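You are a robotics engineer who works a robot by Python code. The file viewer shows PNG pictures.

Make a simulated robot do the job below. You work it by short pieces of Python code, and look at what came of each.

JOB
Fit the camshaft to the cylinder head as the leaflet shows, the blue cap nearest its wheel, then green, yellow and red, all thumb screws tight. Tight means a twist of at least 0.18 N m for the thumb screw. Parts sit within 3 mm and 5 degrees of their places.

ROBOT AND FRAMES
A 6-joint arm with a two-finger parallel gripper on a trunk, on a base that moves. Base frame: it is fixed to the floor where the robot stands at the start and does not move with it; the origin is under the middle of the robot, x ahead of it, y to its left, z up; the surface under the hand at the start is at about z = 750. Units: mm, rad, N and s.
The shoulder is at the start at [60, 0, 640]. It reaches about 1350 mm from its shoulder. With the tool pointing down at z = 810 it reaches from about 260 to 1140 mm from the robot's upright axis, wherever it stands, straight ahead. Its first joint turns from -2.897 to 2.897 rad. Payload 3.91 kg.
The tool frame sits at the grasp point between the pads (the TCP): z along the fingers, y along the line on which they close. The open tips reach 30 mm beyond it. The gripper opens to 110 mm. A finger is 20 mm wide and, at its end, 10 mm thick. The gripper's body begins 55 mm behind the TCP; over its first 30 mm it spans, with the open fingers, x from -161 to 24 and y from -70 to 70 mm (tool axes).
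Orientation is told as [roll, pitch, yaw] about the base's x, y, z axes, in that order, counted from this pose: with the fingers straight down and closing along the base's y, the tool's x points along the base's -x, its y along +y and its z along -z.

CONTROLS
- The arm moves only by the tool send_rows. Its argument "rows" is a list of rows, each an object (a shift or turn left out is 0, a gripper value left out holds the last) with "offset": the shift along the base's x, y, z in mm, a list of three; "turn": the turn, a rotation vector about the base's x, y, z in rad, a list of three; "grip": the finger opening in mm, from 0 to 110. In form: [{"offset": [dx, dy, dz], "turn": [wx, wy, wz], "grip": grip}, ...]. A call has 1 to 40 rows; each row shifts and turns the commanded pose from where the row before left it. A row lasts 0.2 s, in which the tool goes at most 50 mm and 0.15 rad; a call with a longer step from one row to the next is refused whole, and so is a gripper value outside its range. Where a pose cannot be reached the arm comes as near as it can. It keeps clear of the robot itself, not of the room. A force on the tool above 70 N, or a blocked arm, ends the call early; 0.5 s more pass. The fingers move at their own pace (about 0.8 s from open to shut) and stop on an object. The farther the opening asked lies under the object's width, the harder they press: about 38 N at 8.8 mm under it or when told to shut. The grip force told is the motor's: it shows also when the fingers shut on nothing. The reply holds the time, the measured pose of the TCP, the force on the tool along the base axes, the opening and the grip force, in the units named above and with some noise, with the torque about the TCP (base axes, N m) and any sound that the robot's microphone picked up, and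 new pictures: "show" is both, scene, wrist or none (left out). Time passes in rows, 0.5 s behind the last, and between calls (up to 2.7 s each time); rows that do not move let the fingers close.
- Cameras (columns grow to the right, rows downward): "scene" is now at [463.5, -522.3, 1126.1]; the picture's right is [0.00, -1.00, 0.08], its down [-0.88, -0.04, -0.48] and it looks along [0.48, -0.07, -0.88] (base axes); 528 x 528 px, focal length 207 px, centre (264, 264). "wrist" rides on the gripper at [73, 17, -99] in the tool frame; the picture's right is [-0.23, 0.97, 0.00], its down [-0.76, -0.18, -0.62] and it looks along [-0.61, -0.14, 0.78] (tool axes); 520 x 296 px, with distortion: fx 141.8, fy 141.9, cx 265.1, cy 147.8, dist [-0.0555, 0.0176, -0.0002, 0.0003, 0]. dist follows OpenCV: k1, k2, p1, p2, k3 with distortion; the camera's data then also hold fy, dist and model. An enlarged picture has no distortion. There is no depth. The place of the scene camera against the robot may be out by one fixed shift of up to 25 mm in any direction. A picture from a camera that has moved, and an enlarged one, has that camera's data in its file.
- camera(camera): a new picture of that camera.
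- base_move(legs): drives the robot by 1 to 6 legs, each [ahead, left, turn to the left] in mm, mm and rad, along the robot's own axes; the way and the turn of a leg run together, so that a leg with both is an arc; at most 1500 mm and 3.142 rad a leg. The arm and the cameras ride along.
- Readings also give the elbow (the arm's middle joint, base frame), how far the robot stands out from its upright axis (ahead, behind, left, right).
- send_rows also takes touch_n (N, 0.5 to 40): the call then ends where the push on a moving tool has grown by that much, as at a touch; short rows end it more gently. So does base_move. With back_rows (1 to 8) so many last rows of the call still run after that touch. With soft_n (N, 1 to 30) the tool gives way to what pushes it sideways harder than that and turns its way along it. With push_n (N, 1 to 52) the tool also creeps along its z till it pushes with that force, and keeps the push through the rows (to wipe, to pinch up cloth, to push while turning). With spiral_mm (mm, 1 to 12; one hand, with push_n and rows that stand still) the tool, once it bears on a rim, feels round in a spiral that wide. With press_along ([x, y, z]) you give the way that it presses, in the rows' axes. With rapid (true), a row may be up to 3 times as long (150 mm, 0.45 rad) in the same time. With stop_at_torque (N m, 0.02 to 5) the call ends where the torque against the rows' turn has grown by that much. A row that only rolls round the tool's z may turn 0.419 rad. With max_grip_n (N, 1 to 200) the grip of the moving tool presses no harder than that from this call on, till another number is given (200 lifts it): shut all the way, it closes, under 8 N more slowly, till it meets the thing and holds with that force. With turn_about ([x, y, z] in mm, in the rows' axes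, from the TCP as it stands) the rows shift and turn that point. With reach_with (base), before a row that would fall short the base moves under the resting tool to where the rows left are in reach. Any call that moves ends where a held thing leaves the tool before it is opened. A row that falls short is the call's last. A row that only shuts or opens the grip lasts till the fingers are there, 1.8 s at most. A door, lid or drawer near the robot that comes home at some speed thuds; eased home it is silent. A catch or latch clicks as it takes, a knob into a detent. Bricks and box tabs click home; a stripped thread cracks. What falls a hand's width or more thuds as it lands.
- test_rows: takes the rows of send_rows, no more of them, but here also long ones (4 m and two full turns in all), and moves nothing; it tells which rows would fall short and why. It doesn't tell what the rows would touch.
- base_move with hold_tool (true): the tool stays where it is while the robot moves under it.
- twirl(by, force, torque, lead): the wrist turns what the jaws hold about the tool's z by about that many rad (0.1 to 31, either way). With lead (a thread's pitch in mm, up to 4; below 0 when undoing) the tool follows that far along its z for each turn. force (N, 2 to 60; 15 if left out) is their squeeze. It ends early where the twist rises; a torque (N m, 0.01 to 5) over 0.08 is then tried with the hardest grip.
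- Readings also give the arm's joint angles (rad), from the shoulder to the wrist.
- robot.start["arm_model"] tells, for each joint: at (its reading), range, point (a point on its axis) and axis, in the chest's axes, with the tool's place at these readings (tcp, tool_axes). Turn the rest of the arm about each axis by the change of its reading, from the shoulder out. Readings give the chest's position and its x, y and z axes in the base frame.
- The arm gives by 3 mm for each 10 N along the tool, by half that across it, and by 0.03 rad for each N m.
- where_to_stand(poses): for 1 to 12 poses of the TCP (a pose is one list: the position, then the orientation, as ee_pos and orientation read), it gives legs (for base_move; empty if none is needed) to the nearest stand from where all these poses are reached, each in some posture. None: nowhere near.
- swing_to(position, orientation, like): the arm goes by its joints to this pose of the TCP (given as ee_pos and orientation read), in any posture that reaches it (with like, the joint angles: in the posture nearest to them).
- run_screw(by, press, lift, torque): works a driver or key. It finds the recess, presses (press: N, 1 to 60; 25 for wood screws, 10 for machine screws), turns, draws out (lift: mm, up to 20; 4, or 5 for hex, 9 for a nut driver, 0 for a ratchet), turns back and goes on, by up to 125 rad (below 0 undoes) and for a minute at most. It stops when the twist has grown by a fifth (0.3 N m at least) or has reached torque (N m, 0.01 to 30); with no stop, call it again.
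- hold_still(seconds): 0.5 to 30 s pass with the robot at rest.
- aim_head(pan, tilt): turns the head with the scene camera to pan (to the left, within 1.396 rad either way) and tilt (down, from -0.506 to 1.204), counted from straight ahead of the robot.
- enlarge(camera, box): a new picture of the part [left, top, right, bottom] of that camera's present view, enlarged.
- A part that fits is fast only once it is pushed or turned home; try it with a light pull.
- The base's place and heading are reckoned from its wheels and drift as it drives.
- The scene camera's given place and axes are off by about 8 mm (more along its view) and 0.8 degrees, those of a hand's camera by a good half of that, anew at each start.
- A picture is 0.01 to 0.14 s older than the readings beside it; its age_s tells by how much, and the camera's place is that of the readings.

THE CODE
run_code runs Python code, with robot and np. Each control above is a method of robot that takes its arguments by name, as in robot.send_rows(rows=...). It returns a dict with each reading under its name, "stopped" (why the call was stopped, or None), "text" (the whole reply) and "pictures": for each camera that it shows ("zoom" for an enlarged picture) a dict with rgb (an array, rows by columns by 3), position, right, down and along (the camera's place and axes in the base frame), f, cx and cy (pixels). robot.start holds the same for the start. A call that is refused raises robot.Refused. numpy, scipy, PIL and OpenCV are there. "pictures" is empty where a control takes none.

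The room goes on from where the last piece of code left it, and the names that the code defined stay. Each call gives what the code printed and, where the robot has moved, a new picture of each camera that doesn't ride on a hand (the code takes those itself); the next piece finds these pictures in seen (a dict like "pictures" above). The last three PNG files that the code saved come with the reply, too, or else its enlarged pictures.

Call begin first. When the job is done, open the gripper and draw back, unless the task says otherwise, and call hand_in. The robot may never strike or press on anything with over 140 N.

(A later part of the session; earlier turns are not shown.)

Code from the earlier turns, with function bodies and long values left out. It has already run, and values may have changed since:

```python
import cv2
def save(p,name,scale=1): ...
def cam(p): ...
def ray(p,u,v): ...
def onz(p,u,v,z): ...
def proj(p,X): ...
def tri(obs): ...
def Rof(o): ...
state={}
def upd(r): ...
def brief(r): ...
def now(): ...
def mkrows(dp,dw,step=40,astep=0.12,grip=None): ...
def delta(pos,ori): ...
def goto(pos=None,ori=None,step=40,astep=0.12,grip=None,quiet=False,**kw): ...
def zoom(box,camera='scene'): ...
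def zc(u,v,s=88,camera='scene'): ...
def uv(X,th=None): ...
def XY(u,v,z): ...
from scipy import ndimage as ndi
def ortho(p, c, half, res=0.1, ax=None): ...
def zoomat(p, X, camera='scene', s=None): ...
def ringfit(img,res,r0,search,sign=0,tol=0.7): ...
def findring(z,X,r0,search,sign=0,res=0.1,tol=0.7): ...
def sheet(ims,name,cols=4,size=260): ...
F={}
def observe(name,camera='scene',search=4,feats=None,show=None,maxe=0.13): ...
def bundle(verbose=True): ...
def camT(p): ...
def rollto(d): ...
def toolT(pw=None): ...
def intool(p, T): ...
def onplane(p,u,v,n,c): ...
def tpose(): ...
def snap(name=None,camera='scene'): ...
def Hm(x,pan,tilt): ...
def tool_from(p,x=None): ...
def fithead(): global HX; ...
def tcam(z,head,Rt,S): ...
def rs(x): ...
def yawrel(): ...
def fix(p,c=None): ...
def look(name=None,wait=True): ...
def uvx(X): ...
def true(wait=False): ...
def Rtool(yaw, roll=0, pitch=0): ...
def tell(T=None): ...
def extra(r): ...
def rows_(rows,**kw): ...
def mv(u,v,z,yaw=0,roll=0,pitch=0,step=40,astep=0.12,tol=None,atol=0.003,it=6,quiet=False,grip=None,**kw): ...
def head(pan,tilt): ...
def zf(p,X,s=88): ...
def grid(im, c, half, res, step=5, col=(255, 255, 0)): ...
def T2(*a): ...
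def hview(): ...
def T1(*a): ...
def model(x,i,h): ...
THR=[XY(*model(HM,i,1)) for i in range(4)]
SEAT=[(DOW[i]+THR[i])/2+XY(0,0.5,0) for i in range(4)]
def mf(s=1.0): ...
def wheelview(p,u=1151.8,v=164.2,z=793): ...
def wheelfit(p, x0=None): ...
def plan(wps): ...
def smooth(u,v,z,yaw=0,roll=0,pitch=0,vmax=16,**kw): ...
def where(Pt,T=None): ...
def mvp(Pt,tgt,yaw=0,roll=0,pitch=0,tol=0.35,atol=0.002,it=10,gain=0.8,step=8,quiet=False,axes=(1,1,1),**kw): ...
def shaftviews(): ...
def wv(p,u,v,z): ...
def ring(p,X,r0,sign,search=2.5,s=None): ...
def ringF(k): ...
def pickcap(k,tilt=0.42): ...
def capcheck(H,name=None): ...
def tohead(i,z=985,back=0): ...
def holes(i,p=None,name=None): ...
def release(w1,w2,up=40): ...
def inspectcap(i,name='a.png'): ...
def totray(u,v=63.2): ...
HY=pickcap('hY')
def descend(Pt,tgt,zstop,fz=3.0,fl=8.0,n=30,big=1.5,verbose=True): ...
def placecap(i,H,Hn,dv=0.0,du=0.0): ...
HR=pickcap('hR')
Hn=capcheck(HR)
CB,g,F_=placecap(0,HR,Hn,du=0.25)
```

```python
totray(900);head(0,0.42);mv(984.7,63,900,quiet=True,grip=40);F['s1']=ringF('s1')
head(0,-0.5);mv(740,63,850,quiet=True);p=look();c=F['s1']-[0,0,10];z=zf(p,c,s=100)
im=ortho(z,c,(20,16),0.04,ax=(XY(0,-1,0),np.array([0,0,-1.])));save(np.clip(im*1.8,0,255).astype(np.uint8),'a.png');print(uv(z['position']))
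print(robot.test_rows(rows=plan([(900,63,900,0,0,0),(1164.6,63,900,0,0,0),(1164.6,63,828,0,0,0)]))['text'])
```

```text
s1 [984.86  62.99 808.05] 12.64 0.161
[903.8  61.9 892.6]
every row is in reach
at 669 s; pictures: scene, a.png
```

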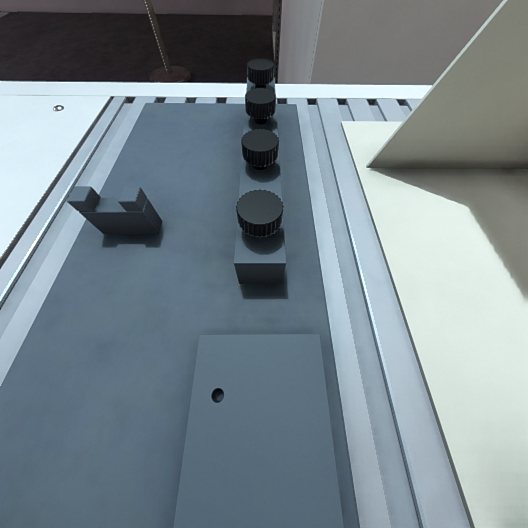

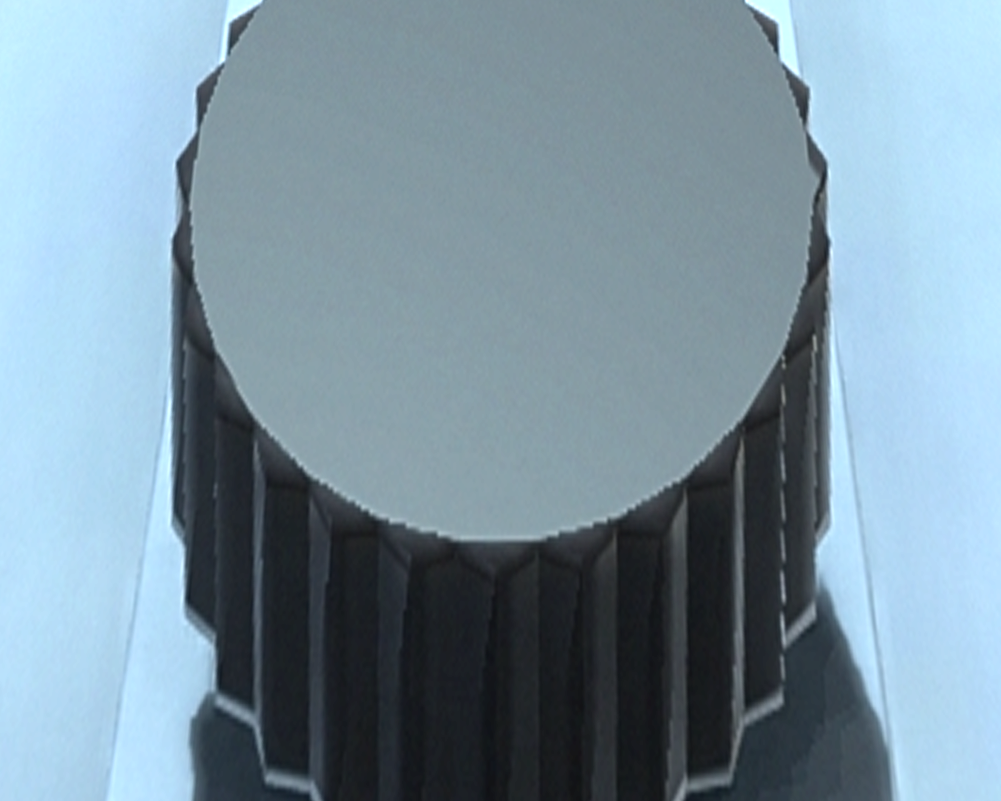

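```python
def pickscrew(k):
    c=uvx(F[k]);head(0,0);mv(c[0]-108,63,985,quiet=True,grip=38);F[k]=ringF(k);c=uvx(F[k])
    mv(c[0]-60,63,900,quiet=True);head(0,0.42)
    mvp([0,0,30],(c[0],c[1],820),tol=0.6,atol=0.004,it=4,step=25,quiet=True)
    ok=mvp([0,0,30],(c[0],c[1],796.5),tol=0.35,atol=0.003,it=12,step=8,touch_n=6)
    if not ok: return
    rows_([{'grip':30}]);rows_([{'grip':0},{},{}],max_grip_n=200);print(np.round(mf(),2),end=' ');T=true();tell(T)
    H=T[0].T@(F[k]-T[1]);A=T[0].T@[0,0,-1.];print('top in tool',np.round(H,2),'axis',np.round(A,4))
    g0=uvx(T[1])
    for i in range(10):
        g=uvx(true()[1]);d=np.r_[np.clip((g0-g)[:2]*0.5,-0.4,0.4),4.5]
        r=rows_([{'offset':(XY(*d)/2).tolist()}]*2);F_=mf(0.5);print(np.round(F_,1),end=' ')
        if F_[2]<-12: return
    print();return H,A
HS,AS=pickscrew('s1')
mv(950,63,905,quiet=True);p=look();save(p,'a.png',2)
def screwview(p,H,name):
    T=tool_from(p);c=T[1]+T[0]@(H+[0,0,32]);z=zf(p,c,s=130)
    a=ortho(z,c,(12,22),0.05,ax=(-T[0][:,1],T[0][:,2]));a=np.clip(a*1.5,0,255).astype(np.uint8)
    cv2.line(a,(240,0),(240,881),(255,0,0))
    for d in range(10,55,5):
        y=int((d-10)/0.05);cv2.line(a,(0,y),(20,y),(255,255,0));cv2.putText(a,str(d),(22,y+4),0,0.5,(255,255,0))
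    return a
ims=[screwview(p,HS,'')]
for pan in (0.3,-0.3):
    head(pan,0.35);ims.append(screwview(look(),HS,''))
head(0,0.42);save(np.hstack(ims),'b.png')
```

```text
s1 [982.77  61.94 808.05] 12.94 0.312
point [982.91  62.17 796.68] iters 12 TCP [982.95  62.11 826.68] yaw,roll,pitch [0.0012 0.002  0.0015] F [ 0.3 -0.6 -0.3] M [ 0.03  0.01 -0.01] w 38.0 gf 0.1 t 685.6 
[-0.06  1.9   0.31] TCP [982.76  62.23 826.79] yaw,roll,pitch [0.0014 0.0033 0.0035] F [ 0.8  2.3 -0.7] M [ 0.07  0.02 -0.02] w 24.3 gf 38.1 t 688.2 
top in tool [-0.07 -0.36 18.73] axis [-0.0035 -0.0033  1.    ]
[ 0.6  2.5 -0.9] [ 0.3  2.3 -0.5] [-0.1  0.1 -0.4] [-0.1 -0.2  0.1] [-0.5  0.2 -0.2] [ 0.5 -0.4 -0.2] [ 0.1  0.2 -0.1] [ 0.6 -0.4  0. ] [ 0.1  0.5 -0.3] [ 0.1 -0.1 -0.6]
at 707 s; pictures: scene, a.png, b.png
```

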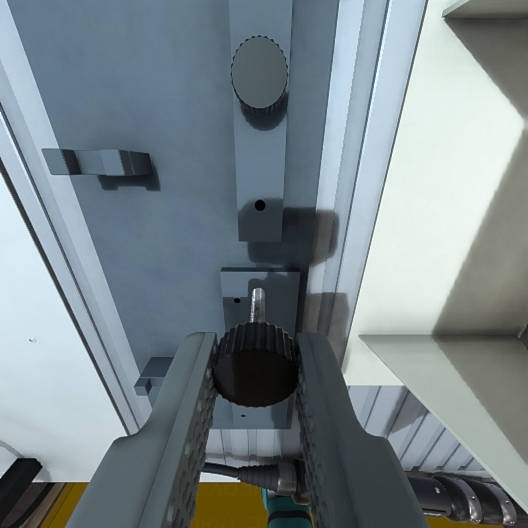

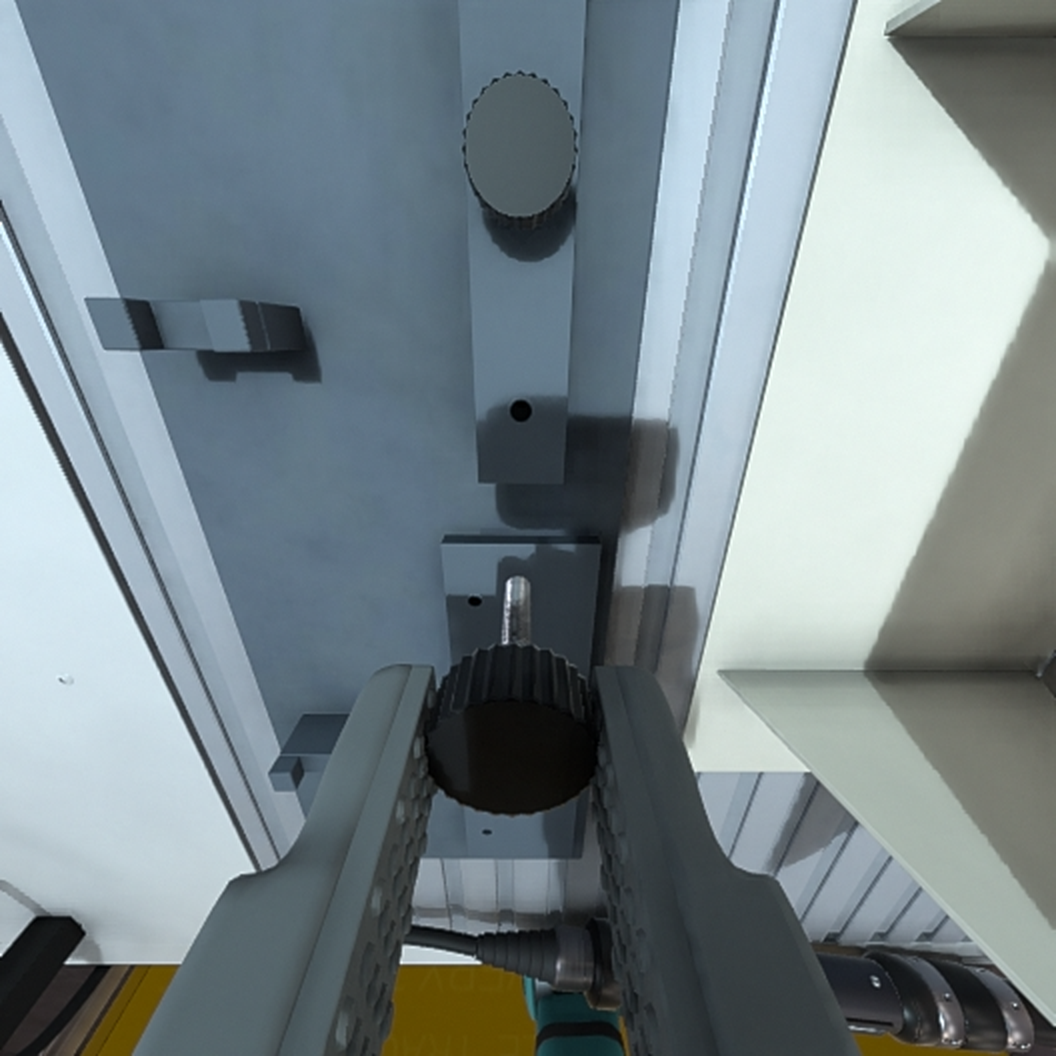

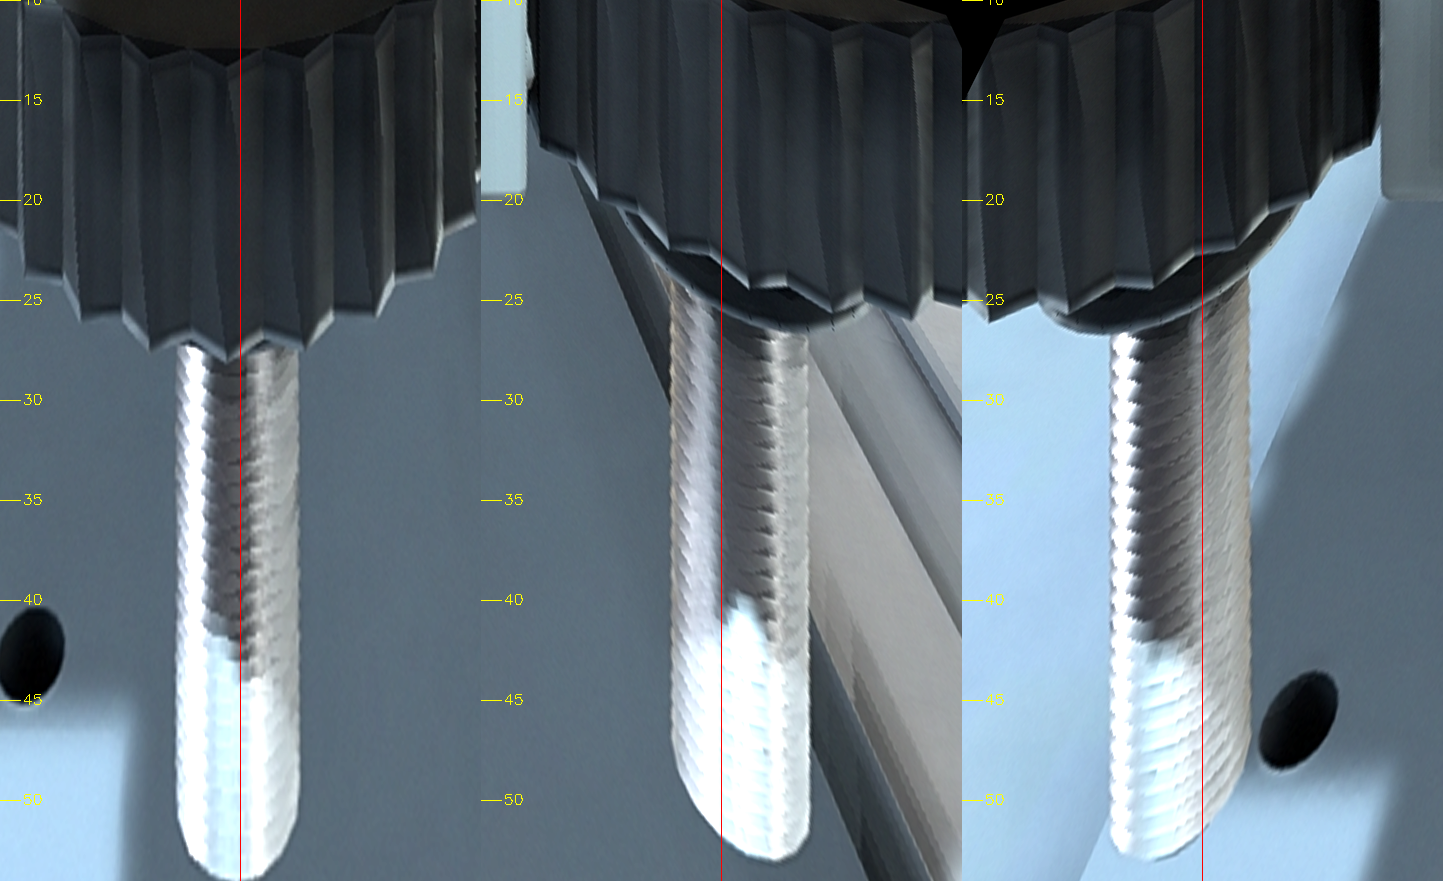

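```python
TIP=np.array([-1.85,-0.26,65.3])
def toscrew(i):
    c=uvx(THR[i]);R,t=true();g=uvx(t)
    mv(min(g[0],920),63,1120,step=30,quiet=True);mv(min(c[0],900),c[1],1120,step=35,quiet=True);mv(c[0]-40,c[1],1020,step=25,quiet=True)
    p=look();o=ring(p,THR[i]+[0,0,22.2],3.25,1,search=1.5);print('cap hole - thread',np.round(uvx(o[0])-c,2),round(o[1],2),round(o[2],3))
    return o[0],o[3]
X,vis=toscrew(3);h=uvx(X);c=uvx(THR[3]);aim=(h[:2]*2+c[:2])/3
mvp(TIP,(*aim,935),tol=0.8,atol=0.004,it=4,step=15,quiet=True)
mvp(TIP,(*aim,919),tol=0.3,atol=0.003,it=10,step=5,touch_n=5)
p=look();z=zf(p,X+[0,0,4],s=88);save(np.hstack([z['rgb'],cv2.resize(vis,(528,528))]),'a.png')
```

```text
cap hole - thread [ 0.44  0.36 22.2 ] 3.28 0.018
point [1033.95 -416.64  919.24] iters 2 TCP [1032.19 -416.51  984.54] yaw,roll,pitch [0.0024 0.0021 0.0014] F [ 0.1  0.8 -0.3] M [-0.01  0.02  0.  ] w 24.3 gf 38.5 t 720.0
at 720 s; pictures: scene, a.png
```

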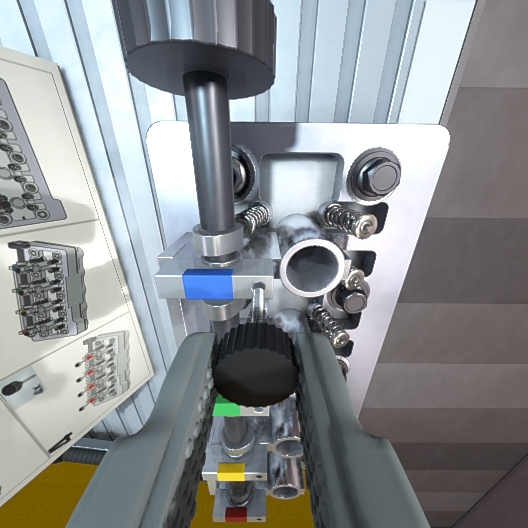

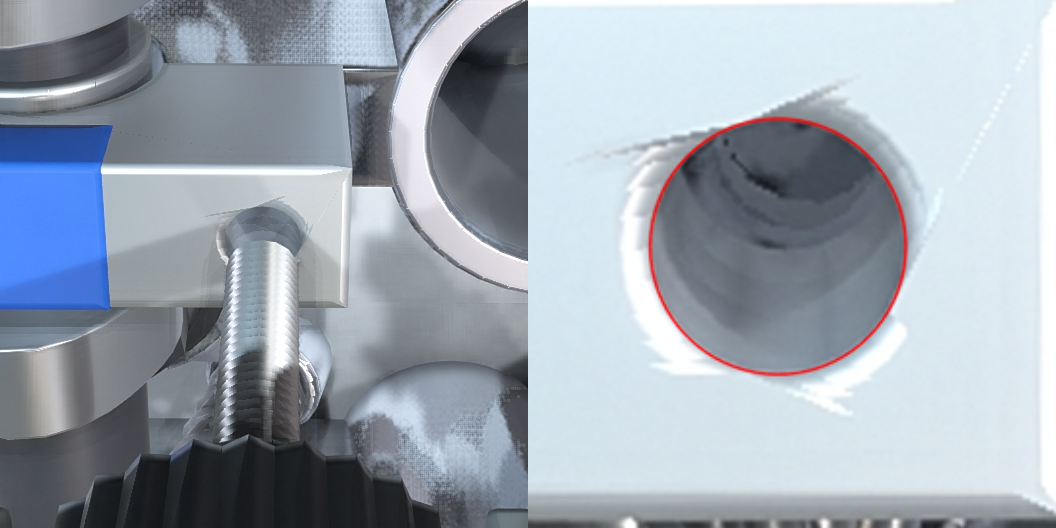

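```python
g,F_=descend(TIP,aim,890.0,fz=2.5,big=1.5);tell()
p=look();z=zf(p,X+[0,0,10],s=150);save(np.hstack([p['rgb'],z['rgb']]),'a.png')
```

```text
[1034.15 -416.78  917.83] [ 0.  -0.1 -0.2] | [1033.25 -416.82  916.03] [-0.3  0.2 -0.5]
[1034.42 -416.85  915.23] [0.3 0.1 0.1] | [1033.42 -415.91  913.34] [-0.1 -0.2  0.1]
[1034.59 -415.95  911.53] [-0.1  0.2  0. ] | [1033.66 -416.94  910.63] [-0.   0.2 -0.2]
[1033.8  -416.98  908.83] [-0.5  0.1 -0.4] | [1033.04 -417.06  907.32] [-0.2  0.2 -0.2]
[1033.13 -416.2   905.73] [ 0.   0.1 -0.2] | [1033.41 -416.28  904.13] [-0.2  0.1  0. ]
[1034.48 -417.09  903.23] [ 0.2  0.7 -0.2] | [1033.49 -416.23  901.33] [-0.2  0.1 -0.2]
[1033.58 -416.18  899.73] [ 0.3  0.2 -0.2] | [1033.76 -417.06  898.83] [ 0.1  0.5 -0.6]
[1033.8  -416.17  897.03] [ 0.   0.2 -0.8] | [1033.93 -416.98  896.23] [-0.2  0.2 -0.2]
[1033.94 -416.99  894.02] [ 0.   0.4 -0.7] | [1033.15 -417.    892.41] [ 0.5  0.4 -0.5]
[1033.77 -416.57  891.6 ] [-1.4 -1.2 -0.2] | [1033.54 -416.81  890.81] [-1.7 -1.7 -0.6]
[1033.6  -416.86  890.8 ] [ 3.3 -2.   2.3] | [1033.6  -416.85  890.8 ] [ 0.8 -0.9  3.8]

TCP [1031.79 -416.63  956.1 ] yaw,roll,pitch [0.0024 0.0007 0.0007] F [ 1.2 -0.1  3.9] M [-0.06  0.01 -0.01] w 24.3 gf 37.5 t 743.7
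at 744 s; pictures: scene, a.png
```

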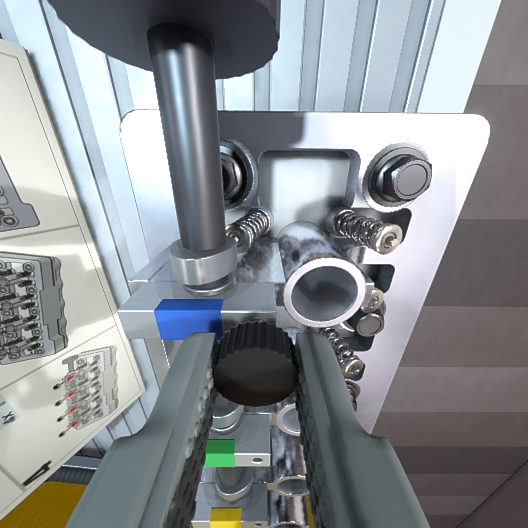

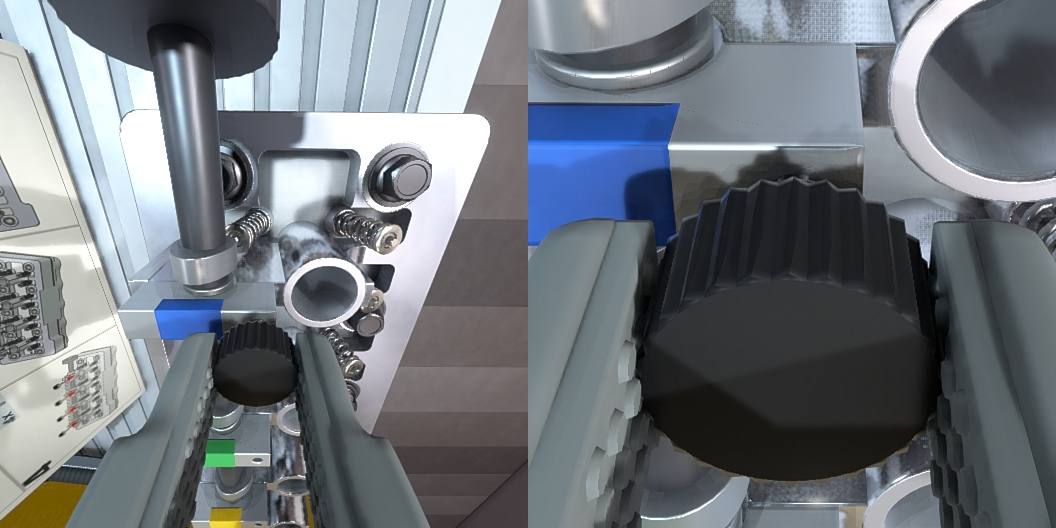

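```python
rows_([{'grip':28}]);rows_([{'grip':34}])
c=uvx(THR[3]);mvp([0,0,19],(c[0],c[1],937.2),tol=0.3,atol=0.003,it=12,step=3)
def screwtop(i,p=None):
    # height of the screw's top, taking it to be on the thread's axis
    p=p or look();c=THR[i].copy();z=zf(p,np.r_[c[:2],934],s=170);best=[]
    g=cv2.GaussianBlur(np.log(z['rgb'].astype(np.float32).mean(2)+10),(0,0),1.2);m=np.hypot(cv2.Sobel(g,cv2.CV_32F,1,0),cv2.Sobel(g,cv2.CV_32F,0,1));m=np.minimum(m,0.3)
    a=np.linspace(0,2*np.pi,120,endpoint=False)
    for h in np.arange(928,941,0.1):
        X=np.stack([c[0]+12.4*np.cos(a),c[1]+12.4*np.sin(a),h+0*a],1);q=proj(z,X)-0.5
        best.append((ndi.map_coordinates(m,[q[:,1],q[:,0]],order=1).mean(),h,q))
    s,h,q=max(best,key=lambda b:b[0]);im=np.clip(z['rgb']*1.5,0,255).astype(np.uint8)
    for x,y in q[::2]:cv2.circle(im,(int(x),int(y)),1,(255,0,0),-1)
    print('screw top',round(h,1),round(float(s),2));return h,im
h0,im0=screwtop(3)
r=upd(robot.twirl(by=6.28,force=15,lead=1.0,torque=0.28));print(r['text']);tell()
h1,im1=screwtop(3);save(np.hstack([im0,im1]),'a.png')
```

```text
point [1032.75 -417.04  937.24] iters 12 TCP [1032.78 -417.05  956.24] yaw,roll,pitch [-0.0069  0.0006  0.0013] F [-0.4 -0.5  0.4] M [-0.04  0.03  0.  ] w 34.4 gf 0.1 t 752.5 
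screw top 937.4 0.29
clock: 779.3
ee_pos: [695.6, -869.7, 956.4]
orientation: [0.012, -0.007, -0.515]
wrist_force: [-0.5, -0.7, -0.1]
mean force: [0.27, 0.15, -0.24]
moment: [0.01, 0.01, -0.03]
grip_width: 38.9
grasp_force: 0.0
joint angles: [0.424, 0.648, 0.0, 0.859, 0.012, 1.628, -0.442]
elbow: [375.7, -423.3, 1084.6]
robot x, y, heading: [97.8, -70.0, -0.534]
stands out: [1036.0, 304.0, 305.0, 445.0]
chest position: [152.4, -102.9, 639.9]
chest axes: [[0.8611, -0.5083, -0.0055], [0.5083, 0.8612, 0.002], [0.0037, -0.0045, 1.0]]
head pan, tilt: [0.0, 0.422]
fingers rolled: 6.283
strokes: 4
TCP [1033.75 -416.82  955.83] yaw,roll,pitch [-0.0029  0.0097 -0.0078] F [-0.1 -0.9 -0.1] M [ 0.    0.01 -0.03] w 38.9 gf 0.0 t 779.3 
screw top 936.4 0.29
at 780 s; pictures: scene, a.png
```

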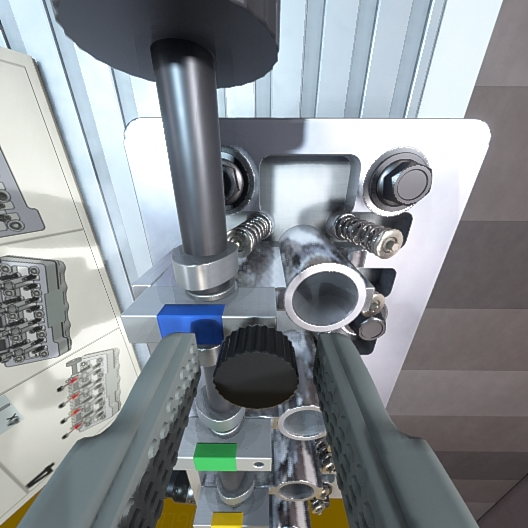

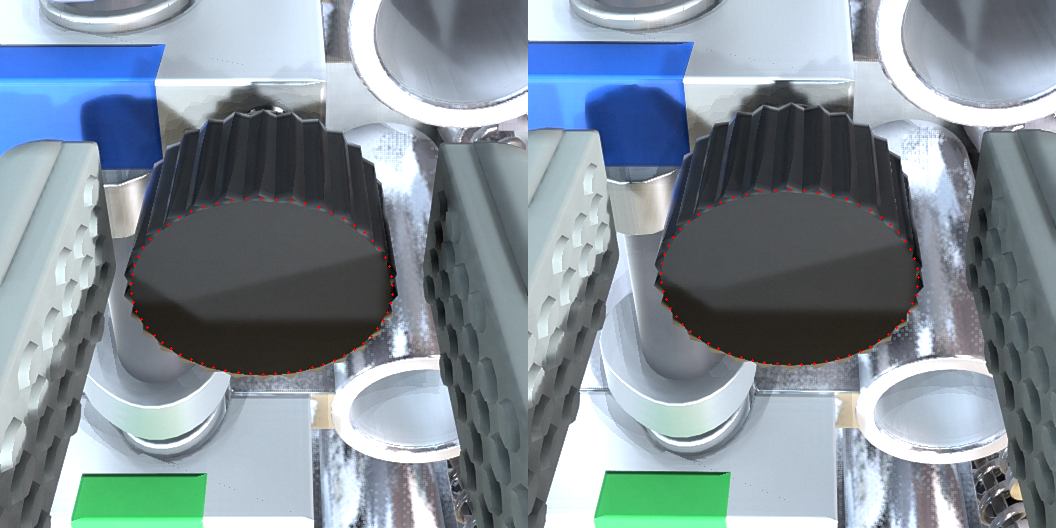

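```python
import time;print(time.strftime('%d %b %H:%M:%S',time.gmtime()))
def drive(i,h,maxcalls=6,torque=0.28):
    c=uvx(THR[i])
    for k in range(maxcalls):
        mvp([0,0,19],(c[0],c[1],max(h,930.8)-0.2),tol=0.5,atol=0.004,it=6,step=3,quiet=True)
        r=upd(robot.twirl(by=12.57,force=15,lead=1.0,torque=torque));extra(r);tell()
        hn,im=screwtop(i)
        rolled=float([l for l in r['text'].split('\n') if l.startswith('fingers rolled')][0].split(':')[1])
        if rolled<12.4 or h-hn<1.0 or r['stopped']: return hn,im
        h=hn
    return h,im
h,im=drive(3,h1);save(im,'a.png');print(state['r']['text'])
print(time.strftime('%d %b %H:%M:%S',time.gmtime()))
```

```text
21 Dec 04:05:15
   ! None ['fingers rolled: 12.566', 'strokes: 6']
TCP [1034.3  -416.86  953.85] yaw,roll,pitch [-0.0056  0.0084  0.0192] F [0.2 0.6 0.3] M [0.04 0.03 0.02] w 38.9 gf 0.0 t 827.6 
screw top 934.4 0.29
   ! the twist at the wrist rose to the torque asked for ['fingers rolled: 6.597', 'strokes: 6', 'stopped: the twist at the wrist rose to the torque asked for']
TCP [1033.7  -417.    952.73] yaw,roll,pitch [-0.4171  0.0056  0.0028] F [ 0.6  0.1 -0.2] M [0.01 0.   0.  ] w 39.4 gf 0.2 t 875.7 the twist at the wrist rose to the torque asked for
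screw top 933.4 0.28
clock: 876.2
ee_pos: [695.9, -870.9, 952.9]
orientation: [0.004, 0.005, -0.93]
wrist_force: [0.5, -0.2, 0.5]
mean force: [0.11, 0.0, -0.08]
moment: [0.03, 0.02, 0.02]
grip_width: 39.4
grasp_force: 0.0
joint angles: [0.422, 0.649, 0.0, 0.859, 0.005, 1.634, -0.026]
elbow: [375.4, -423.1, 1084.3]
robot x, y, heading: [97.8, -70.0, -0.534]
stands out: [1040.0, 304.0, 305.0, 461.0]
chest position: [152.4, -102.9, 639.9]
chest axes: [[0.8611, -0.5083, -0.0055], [0.5084, 0.8611, 0.002], [0.0037, -0.0045, 1.0]]
head pan, tilt: [0.0, 0.422]
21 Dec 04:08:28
at 876 s; pictures: scene, a.png
```

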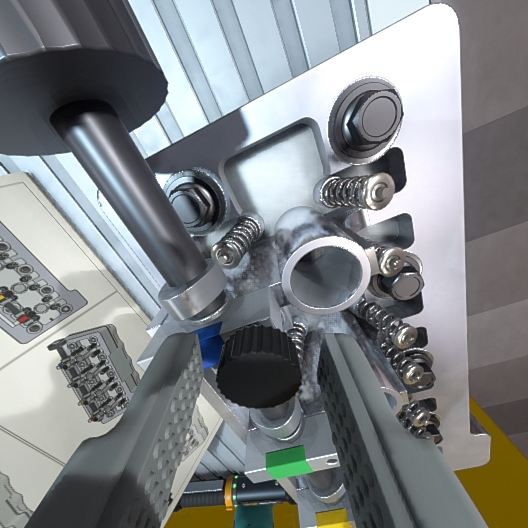

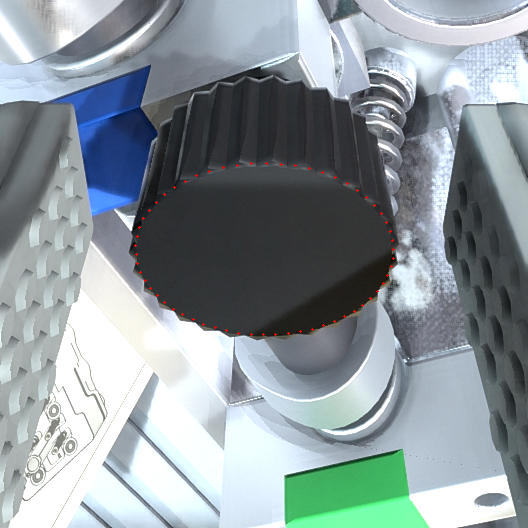

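```python
rows_([{'offset':[0,0,15]}]*3);head(0,-0.5);mv(700,-417,1000,quiet=True);mv(680,-417,962,quiet=True,step=15)
def sideview(i,name=None):
    p=look();c=THR[i]+[0,0,28];z=zf(p,c,s=88);print('cam',uv(z['position']))
    a=ortho(z,c,(24,20),0.06,ax=(XY(0,-1,0),np.array([0,0,-1.])));a=np.clip(a*1.3,0,255).astype(np.uint8)
    for zz in range(905,940,5):
        y=int((c[2]+20-zz)/0.06);cv2.line(a,(0,y),(20,y),(255,255,0));cv2.putText(a,str(zz),(22,y+4),0,0.5,(255,255,0))
    if name:save(a,name)
    return a
sideview(3,'a.png');
```

```text
cam [ 843.9 -418.9 1007.9]
at 883 s; pictures: scene, a.png
```

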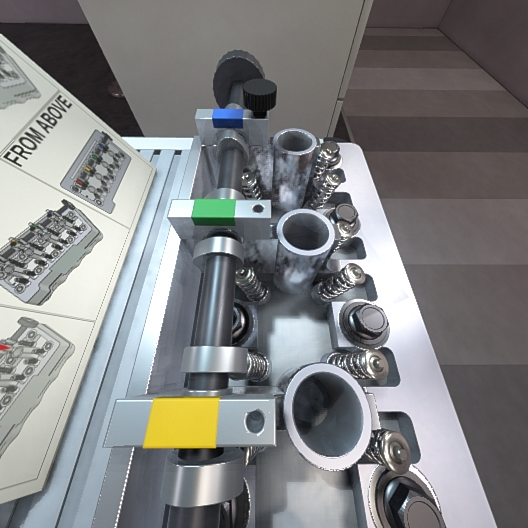

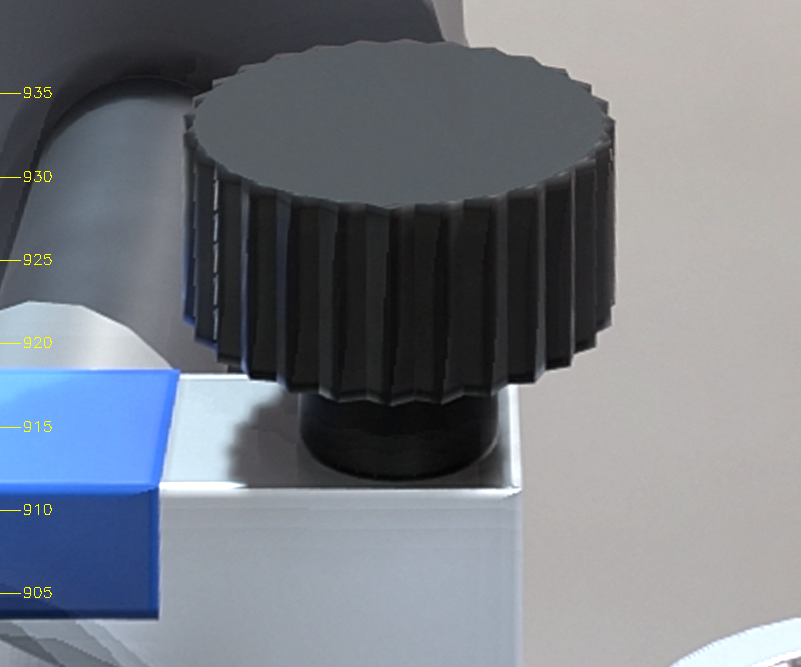

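```python
F['s2']=XY(1044.7,62.97,808.0);F['s3']=XY(1104.68,62.96,808.0);F['s4']=XY(1164.62,62.95,807.95)
def ringF(k):
    p=look();o=ring(p,F[k],12.45,0,search=0.6,s=88);d=np.linalg.norm(o[0]-F[k]);good=o[2]<0.12 and d<0.7
    print(k,np.round(uvx(o[0]),2),round(o[1],2),round(o[2],3),'used' if good else 'NOT used');return o[0] if good else F[k]
def shankfit(H):
    rowsA=[];ims=[]
    for pan,tilt in[(0.3,0.35),(-0.3,0.35),(0,0.42)]:
        head(pan,tilt);p=look();T=tool_from(p);a=screwview(p,H,'');ims.append(a)
        c=T[1]+T[0]@(H+[0,0,32]);z=zf(p,c,s=130);raw=ortho(z,c,(12,22),0.05,ax=(-T[0][:,1],T[0][:,2])).astype(float)
        cp=T[0].T@(z['position']-T[1]);hw=3.03*np.hypot(cp[0]-H[0],cp[1]-H[1])/abs(cp[0]-H[0])
        out=[]
        for d0,d1 in[(29,36),(39,46)]:
            pr=np.log(raw[int((d0-10)/0.05):int((d1-10)/0.05)].mean(0)+10);gr=ndi.gaussian_filter1d(np.abs(np.gradient(pr,axis=0)).sum(1),1.5)
            w=int(round(hw/0.05));xs=np.arange(240-50,240+50);sc=np.sqrt(gr[xs-w]*gr[xs+w]);x=xs[sc.argmax()]
            y=H[1]-(x-240)*0.05;out.append(y);cv2.line(a,(x-w,int((d0-10)/0.05)),(x-w,int((d1-10)/0.05)),(0,255,0));cv2.line(a,(x+w,int((d0-10)/0.05)),(x+w,int((d1-10)/0.05)),(0,255,0))
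        rowsA.append((cp,out))
    res=[]
    for j in(0,1):
        A=[];b=[]
        for cp,out in rowsA:
            d=np.array([H[0]-cp[0],out[j]-cp[1]]);n=np.array([-d[1],d[0]])/np.linalg.norm(d);A.append(n);b.append(n@cp[:2])
        x,rs,_,_=np.linalg.lstsq(np.array(A),np.array(b),rcond=None);res.append(x);print('  shank',np.round(x,2),np.round(np.sqrt(rs),2))
    save(np.hstack(ims),'b.png',0.7);return np.r_[res[1],H[2]+46.55]
totray(900);HS,AS=pickscrew('s2');mv(960,63,905,quiet=True);TIP=shankfit(HS);print(TIP)
```

```text
s2 [1044.81   63.05  808.  ] 12.46 0.084 used
point [1044.84   62.98  796.18] iters 11 TCP [1044.91   62.91  826.18] yaw,roll,pitch [-0.0024  0.002   0.0023] F [-0.1  1.6 -0.9] M [-0.04  0.03  0.  ] w 38.4 gf 0.0 t 903.8 
[-0.02 -0.46  0.99] TCP [1045.68   62.54  826.5 ] yaw,roll,pitch [-0.0023  0.0009  0.0044] F [0.5 0.8 0.2] M [-0.05 -0.02 -0.05] w 24.1 gf 37.8 t 906.4 
top in tool [ 0.79  0.49 18.5 ] axis [-4.4e-03 -9.0e-04  1.0e+00]
[-0.3  0.2 -0.3] [-0.2  0.  -0.5] [-0.1 -0.3  0.4] [0.3 0.  0. ] [-0.2  0.5 -0.3] [-0.3  0.1 -0.4] [-0.1  0.1 -0.2] [ 0.   0.5 -0.3] [-0.3  0.1  0.1] [ 0.2  0.3 -0.2] 
  shank [ 2.08 -0.64] [0.54]
  shank [ 0.7  -0.28] [0.04]
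[ 0.69704727 -0.28029227 65.04933253]
at 926 s; pictures: scene, b.png
```

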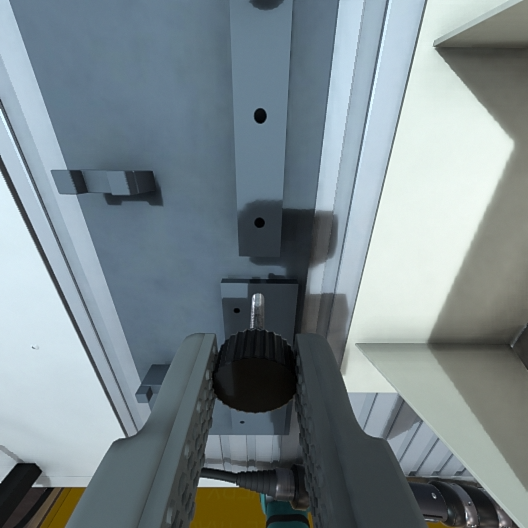

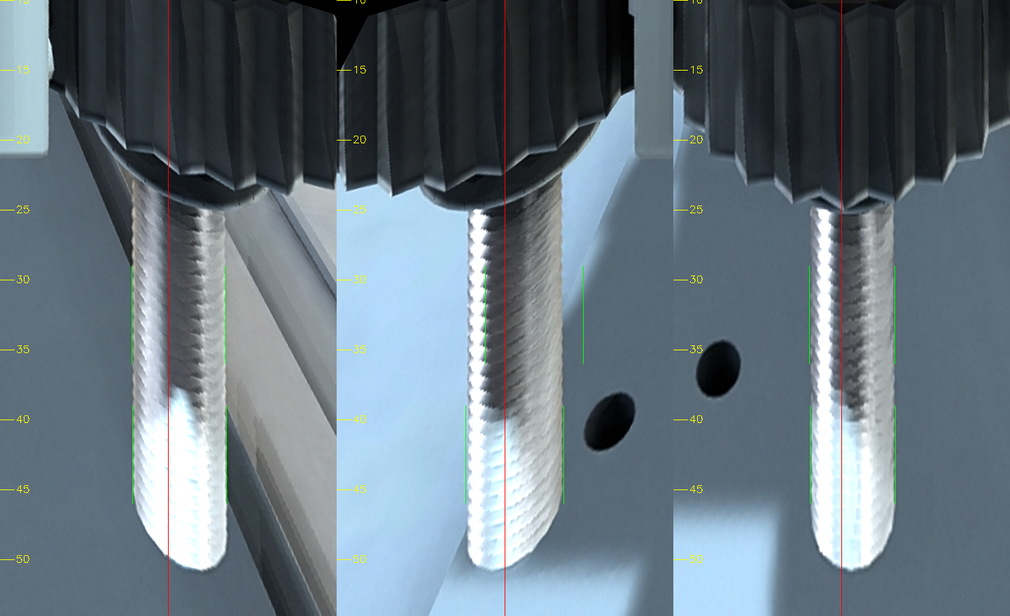

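```python
def insert(i,TIP):
    X,vis=toscrew(i);h=uvx(X);c=uvx(THR[i])
    if np.linalg.norm(h[:2]-c[:2])>1.0: print('check the hole');return None
    aim=(h[:2]+c[:2])/2
    mvp(TIP,(*aim,935),tol=0.8,atol=0.004,it=4,step=15,quiet=True)
    mvp(TIP,(*aim,919),tol=0.35,atol=0.003,it=10,step=5,touch_n=5)
    g,F_=descend(TIP,aim,890.0,fz=2.5,big=2.0);tell();return g
g=insert(2,TIP)
```

```text
cap hole - thread [-0.56  0.32 22.2 ] 3.32 0.02
point [ 931.1  -417.07  918.82] iters 10 TCP [ 931.77 -416.79  983.87] yaw,roll,pitch [-0.0029  0.0001 -0.0004] F [-0.3 -0.4 -0.3] M [ 0.02  0.03 -0.01] w 24.1 gf 38.0 t 942.0 
[ 931.09 -416.03  917.12] [ 0.   0.2 -0.2] | [ 931.14 -416.12  914.52] [ 0.   0.  -0.2]
[ 931.1  -417.07  912.72] [-0.  -0.1 -0.4] | [ 930.11 -416.13  910.92] [ 0.1 -0.1 -0.5]
[ 931.09 -416.04  909.22] [ 0.4 -0.  -0.6] | [ 931.1  -416.97  906.42] [0.3 0.5 0.1]
[ 931.05 -416.93  904.62] [ 0.   0.2 -0.1] | [ 931.05 -416.97  903.22] [-0.4 -0.1  0.1]
[ 931.   -416.89  901.22] [ 0.5  0.1 -0.6] | [ 931.   -416.89  899.52] [-0.   0.1 -0.4]
[ 930.86 -416.85  896.82] [-0.2 -0.2 -0.2] | [ 930.86 -416.85  895.12] [ 0.2  0.1 -0.3]
[ 931.07 -416.39  893.38] [ 0.6 -0.4  2.1] | [ 931.54 -416.85  891.32] [ 1.6 -1.9  1. ]
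[ 931.53 -416.83  891.32] [ 1.6 -0.7  1.3] | [ 931.47 -416.89  891.3 ] [ 1.2 -0.8  6.7]

TCP [ 932.12 -416.59  956.35] yaw,roll,pitch [-0.0031 -0.0003 -0.0008] F [ 0.9 -0.6  6.3] M [0.02 0.01 0.03] w 24.1 gf 38.2 t 959.1
at 959 s; pictures: scene, 2009_zoom.png
```

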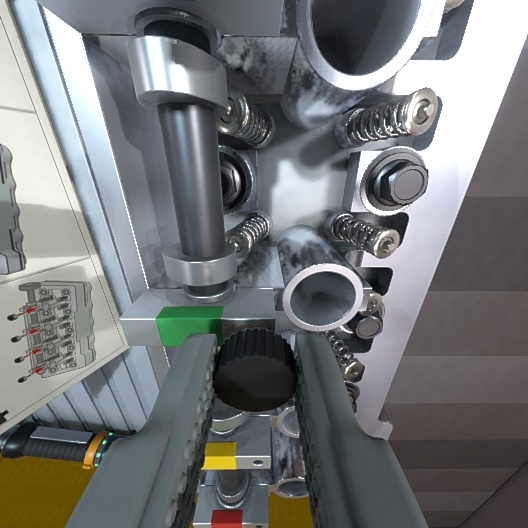

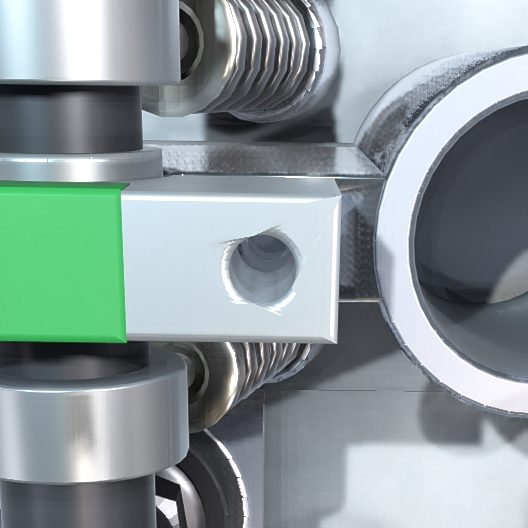

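```python
def finish(i):
    rows_([{'grip':28}]);rows_([{'grip':35}]);h,im=screwtop(i)
    if h>938.6: print('not down');save(im,'a.png');return
    h,im=drive(i,h);save(im,'a.png');return h
finish(2)
```

```text
screw top 937.5 0.3
   ! None ['fingers rolled: 12.566', 'strokes: 5']
TCP [ 931.06 -416.85  955.71] yaw,roll,pitch [3.141e+00 2.500e-03 1.030e-02] F [-0.4 -0.2  0.2] M [0.01 0.   0.02] w 38.5 gf 0.1 t 1002.7 
screw top 935.8 0.29
Traceback (most recent call last):
  File "code71", line 5, in finish
    h,im=drive(i,h);save(im,'a.png');return h
         ~~~~~^^^^^
  File "code67", line 6, in drive
    mvp([0,0,19],(c[0],c[1],max(h,930.8)-0.2),tol=0.5,atol=0.004,it=6,step=3,quiet=True)
    ~~~^^^^^^^^^^^^^^^^^^^^^^^^^^^^^^^^^^^^^^^^^^^^^^^^^^^^^^^^^^^^^^^^^^^^^^^^^^^^^^^^^
  File "code45", line 13, in mvp
    r=rows_(mkrows(dp,dw,step,0.05),**kw)
  File "code27", line 30, in rows_
    r=upd(robot.send_rows(rows=rows,**kw));extra(r);return r
          ~~~~~~~~~~~~~~~^^^^^^^^^^^^^^^^
Refused: the rows must be a list of 1 to 40 entries
at 1003 s; pictures: scene, 2107_zoom.png, 2125_zoom.png
```

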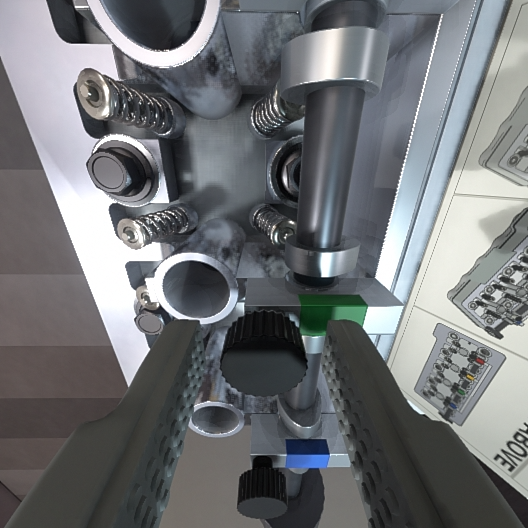

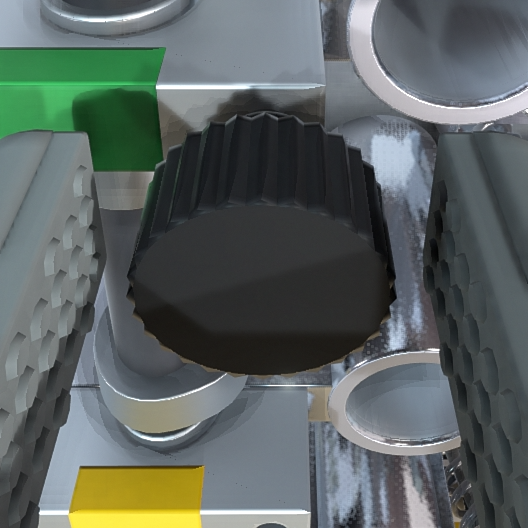

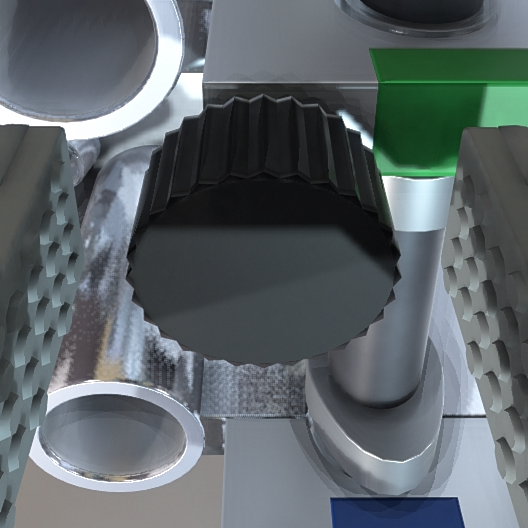

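```python
def drive(i,h,maxcalls=5,torque=0.28):
    c=uvx(THR[i])
    for k in range(maxcalls):
        mvp([0,0,19],(c[0],c[1],max(h,933.4)-0.2),yaw=yawrel(),tol=0.5,atol=0.006,it=6,step=3,quiet=True)
        r=upd(robot.twirl(by=12.57,force=15,lead=1.0,torque=torque));extra(r);tell()
        hn,im=screwtop(i)
        rolled=float([l for l in r['text'].split('\n') if l.startswith('fingers rolled')][0].split(':')[1])
        if rolled<12.4 or h-hn<1.0 or r['stopped']: return hn,im
        h=hn
    return h,im
print(yawrel())
h,im=drive(2,935.8);save(im,'a.png');print(yawrel())
```

```text
-3.1412
   ! None ['fingers rolled: 12.566', 'strokes: 5']
TCP [ 930.99 -416.9   952.49] yaw,roll,pitch [ 3.1357e+00 -1.1000e-03 -5.4000e-03] F [-0.5 -0.2  0.2] M [ 0.01 -0.    0.01] w 38.5 gf 0.1 t 1050.3 
screw top 933.8 0.29
   ! the twist at the wrist rose to the torque asked for ['fingers rolled: 3.63', 'strokes: 4', 'stopped: the twist at the wrist rose to the torque asked for']
TCP [ 931.22 -417.    953.26] yaw,roll,pitch [-0.6206  0.0036 -0.001 ] F [-0.1 -0.2  0.3] M [-0.03  0.03 -0.01] w 39.1 gf 0.0 t 1084.4 the twist at the wrist rose to the torque asked for
screw top 933.7 0.29
-0.6202
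at 1085 s; pictures: scene, a.png
```

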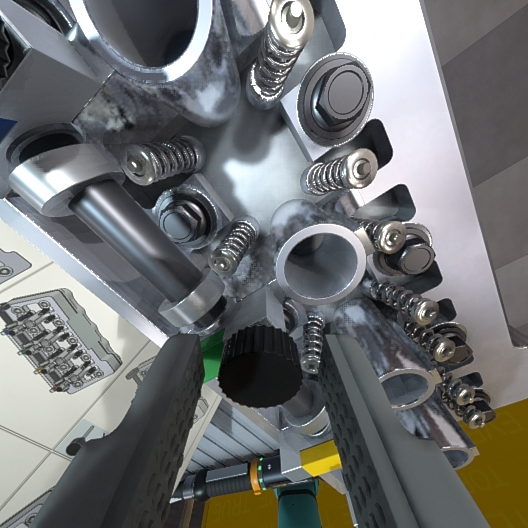

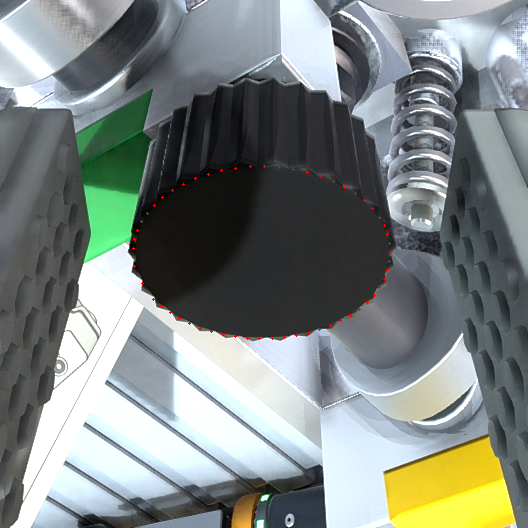

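```python
def leave():
    rows_([{'offset':[0,0,15]}]*4)
    if abs(yawrel())>0.05: rollto(-yawrel())
leave();head(0,-0.5);mv(600,-417,1000,quiet=True);mv(580,-417,962,quiet=True,step=15);sideview(2,'a.png')
totray(900);HS,AS=pickscrew('s3');mv(1020,63,905,quiet=True);TIP=shankfit(HS);print(TIP)
```

```text
cam [ 743.6 -417.9 1006.8]
s3 [1104.76   63.09  808.  ] 12.45 0.08 used
point [1104.67   63.09  796.63] iters 7 TCP [1104.66   63.02  826.63] yaw,roll,pitch [-0.0017  0.0024 -0.0003] F [-0.3 -0.1 -0.3] M [ 0.   -0.02 -0.01] w 37.4 gf 0.0 t 1111.9 
[-0.14 -0.01 -0.1 ] TCP [1104.46   62.97  826.46] yaw,roll,pitch [0.0014 0.0014 0.002 ] F [-0.  -0.6 -0.5] M [-0.03  0.03  0.  ] w 24.6 gf 38.4 t 1114.5 
top in tool [-0.33  0.09 18.46] axis [-0.002  -0.0014  1.    ]
[ 0.2  0.1 -0.1] [ 0.2 -0.1  0. ] [-0.3  0.3 -0.3] [-0.1  0.1 -0.5] [ 0.3 -0.1 -0.3] [ 0.2  0.1 -0.1] [-0.1  0.  -0.3] [-0.2  0.2 -0.1] [ 0.3 -0.2  0.2] [ 0.  -0.3 -0.3] 
  shank [ 1.37 -0.57] [0.41]
  shank [ 0.05 -0.17] [0.16]
[ 4.61354599e-02 -1.72137295e-01  6.50079479e+01]
at 1133 s; pictures: scene, a.png, b.png
```

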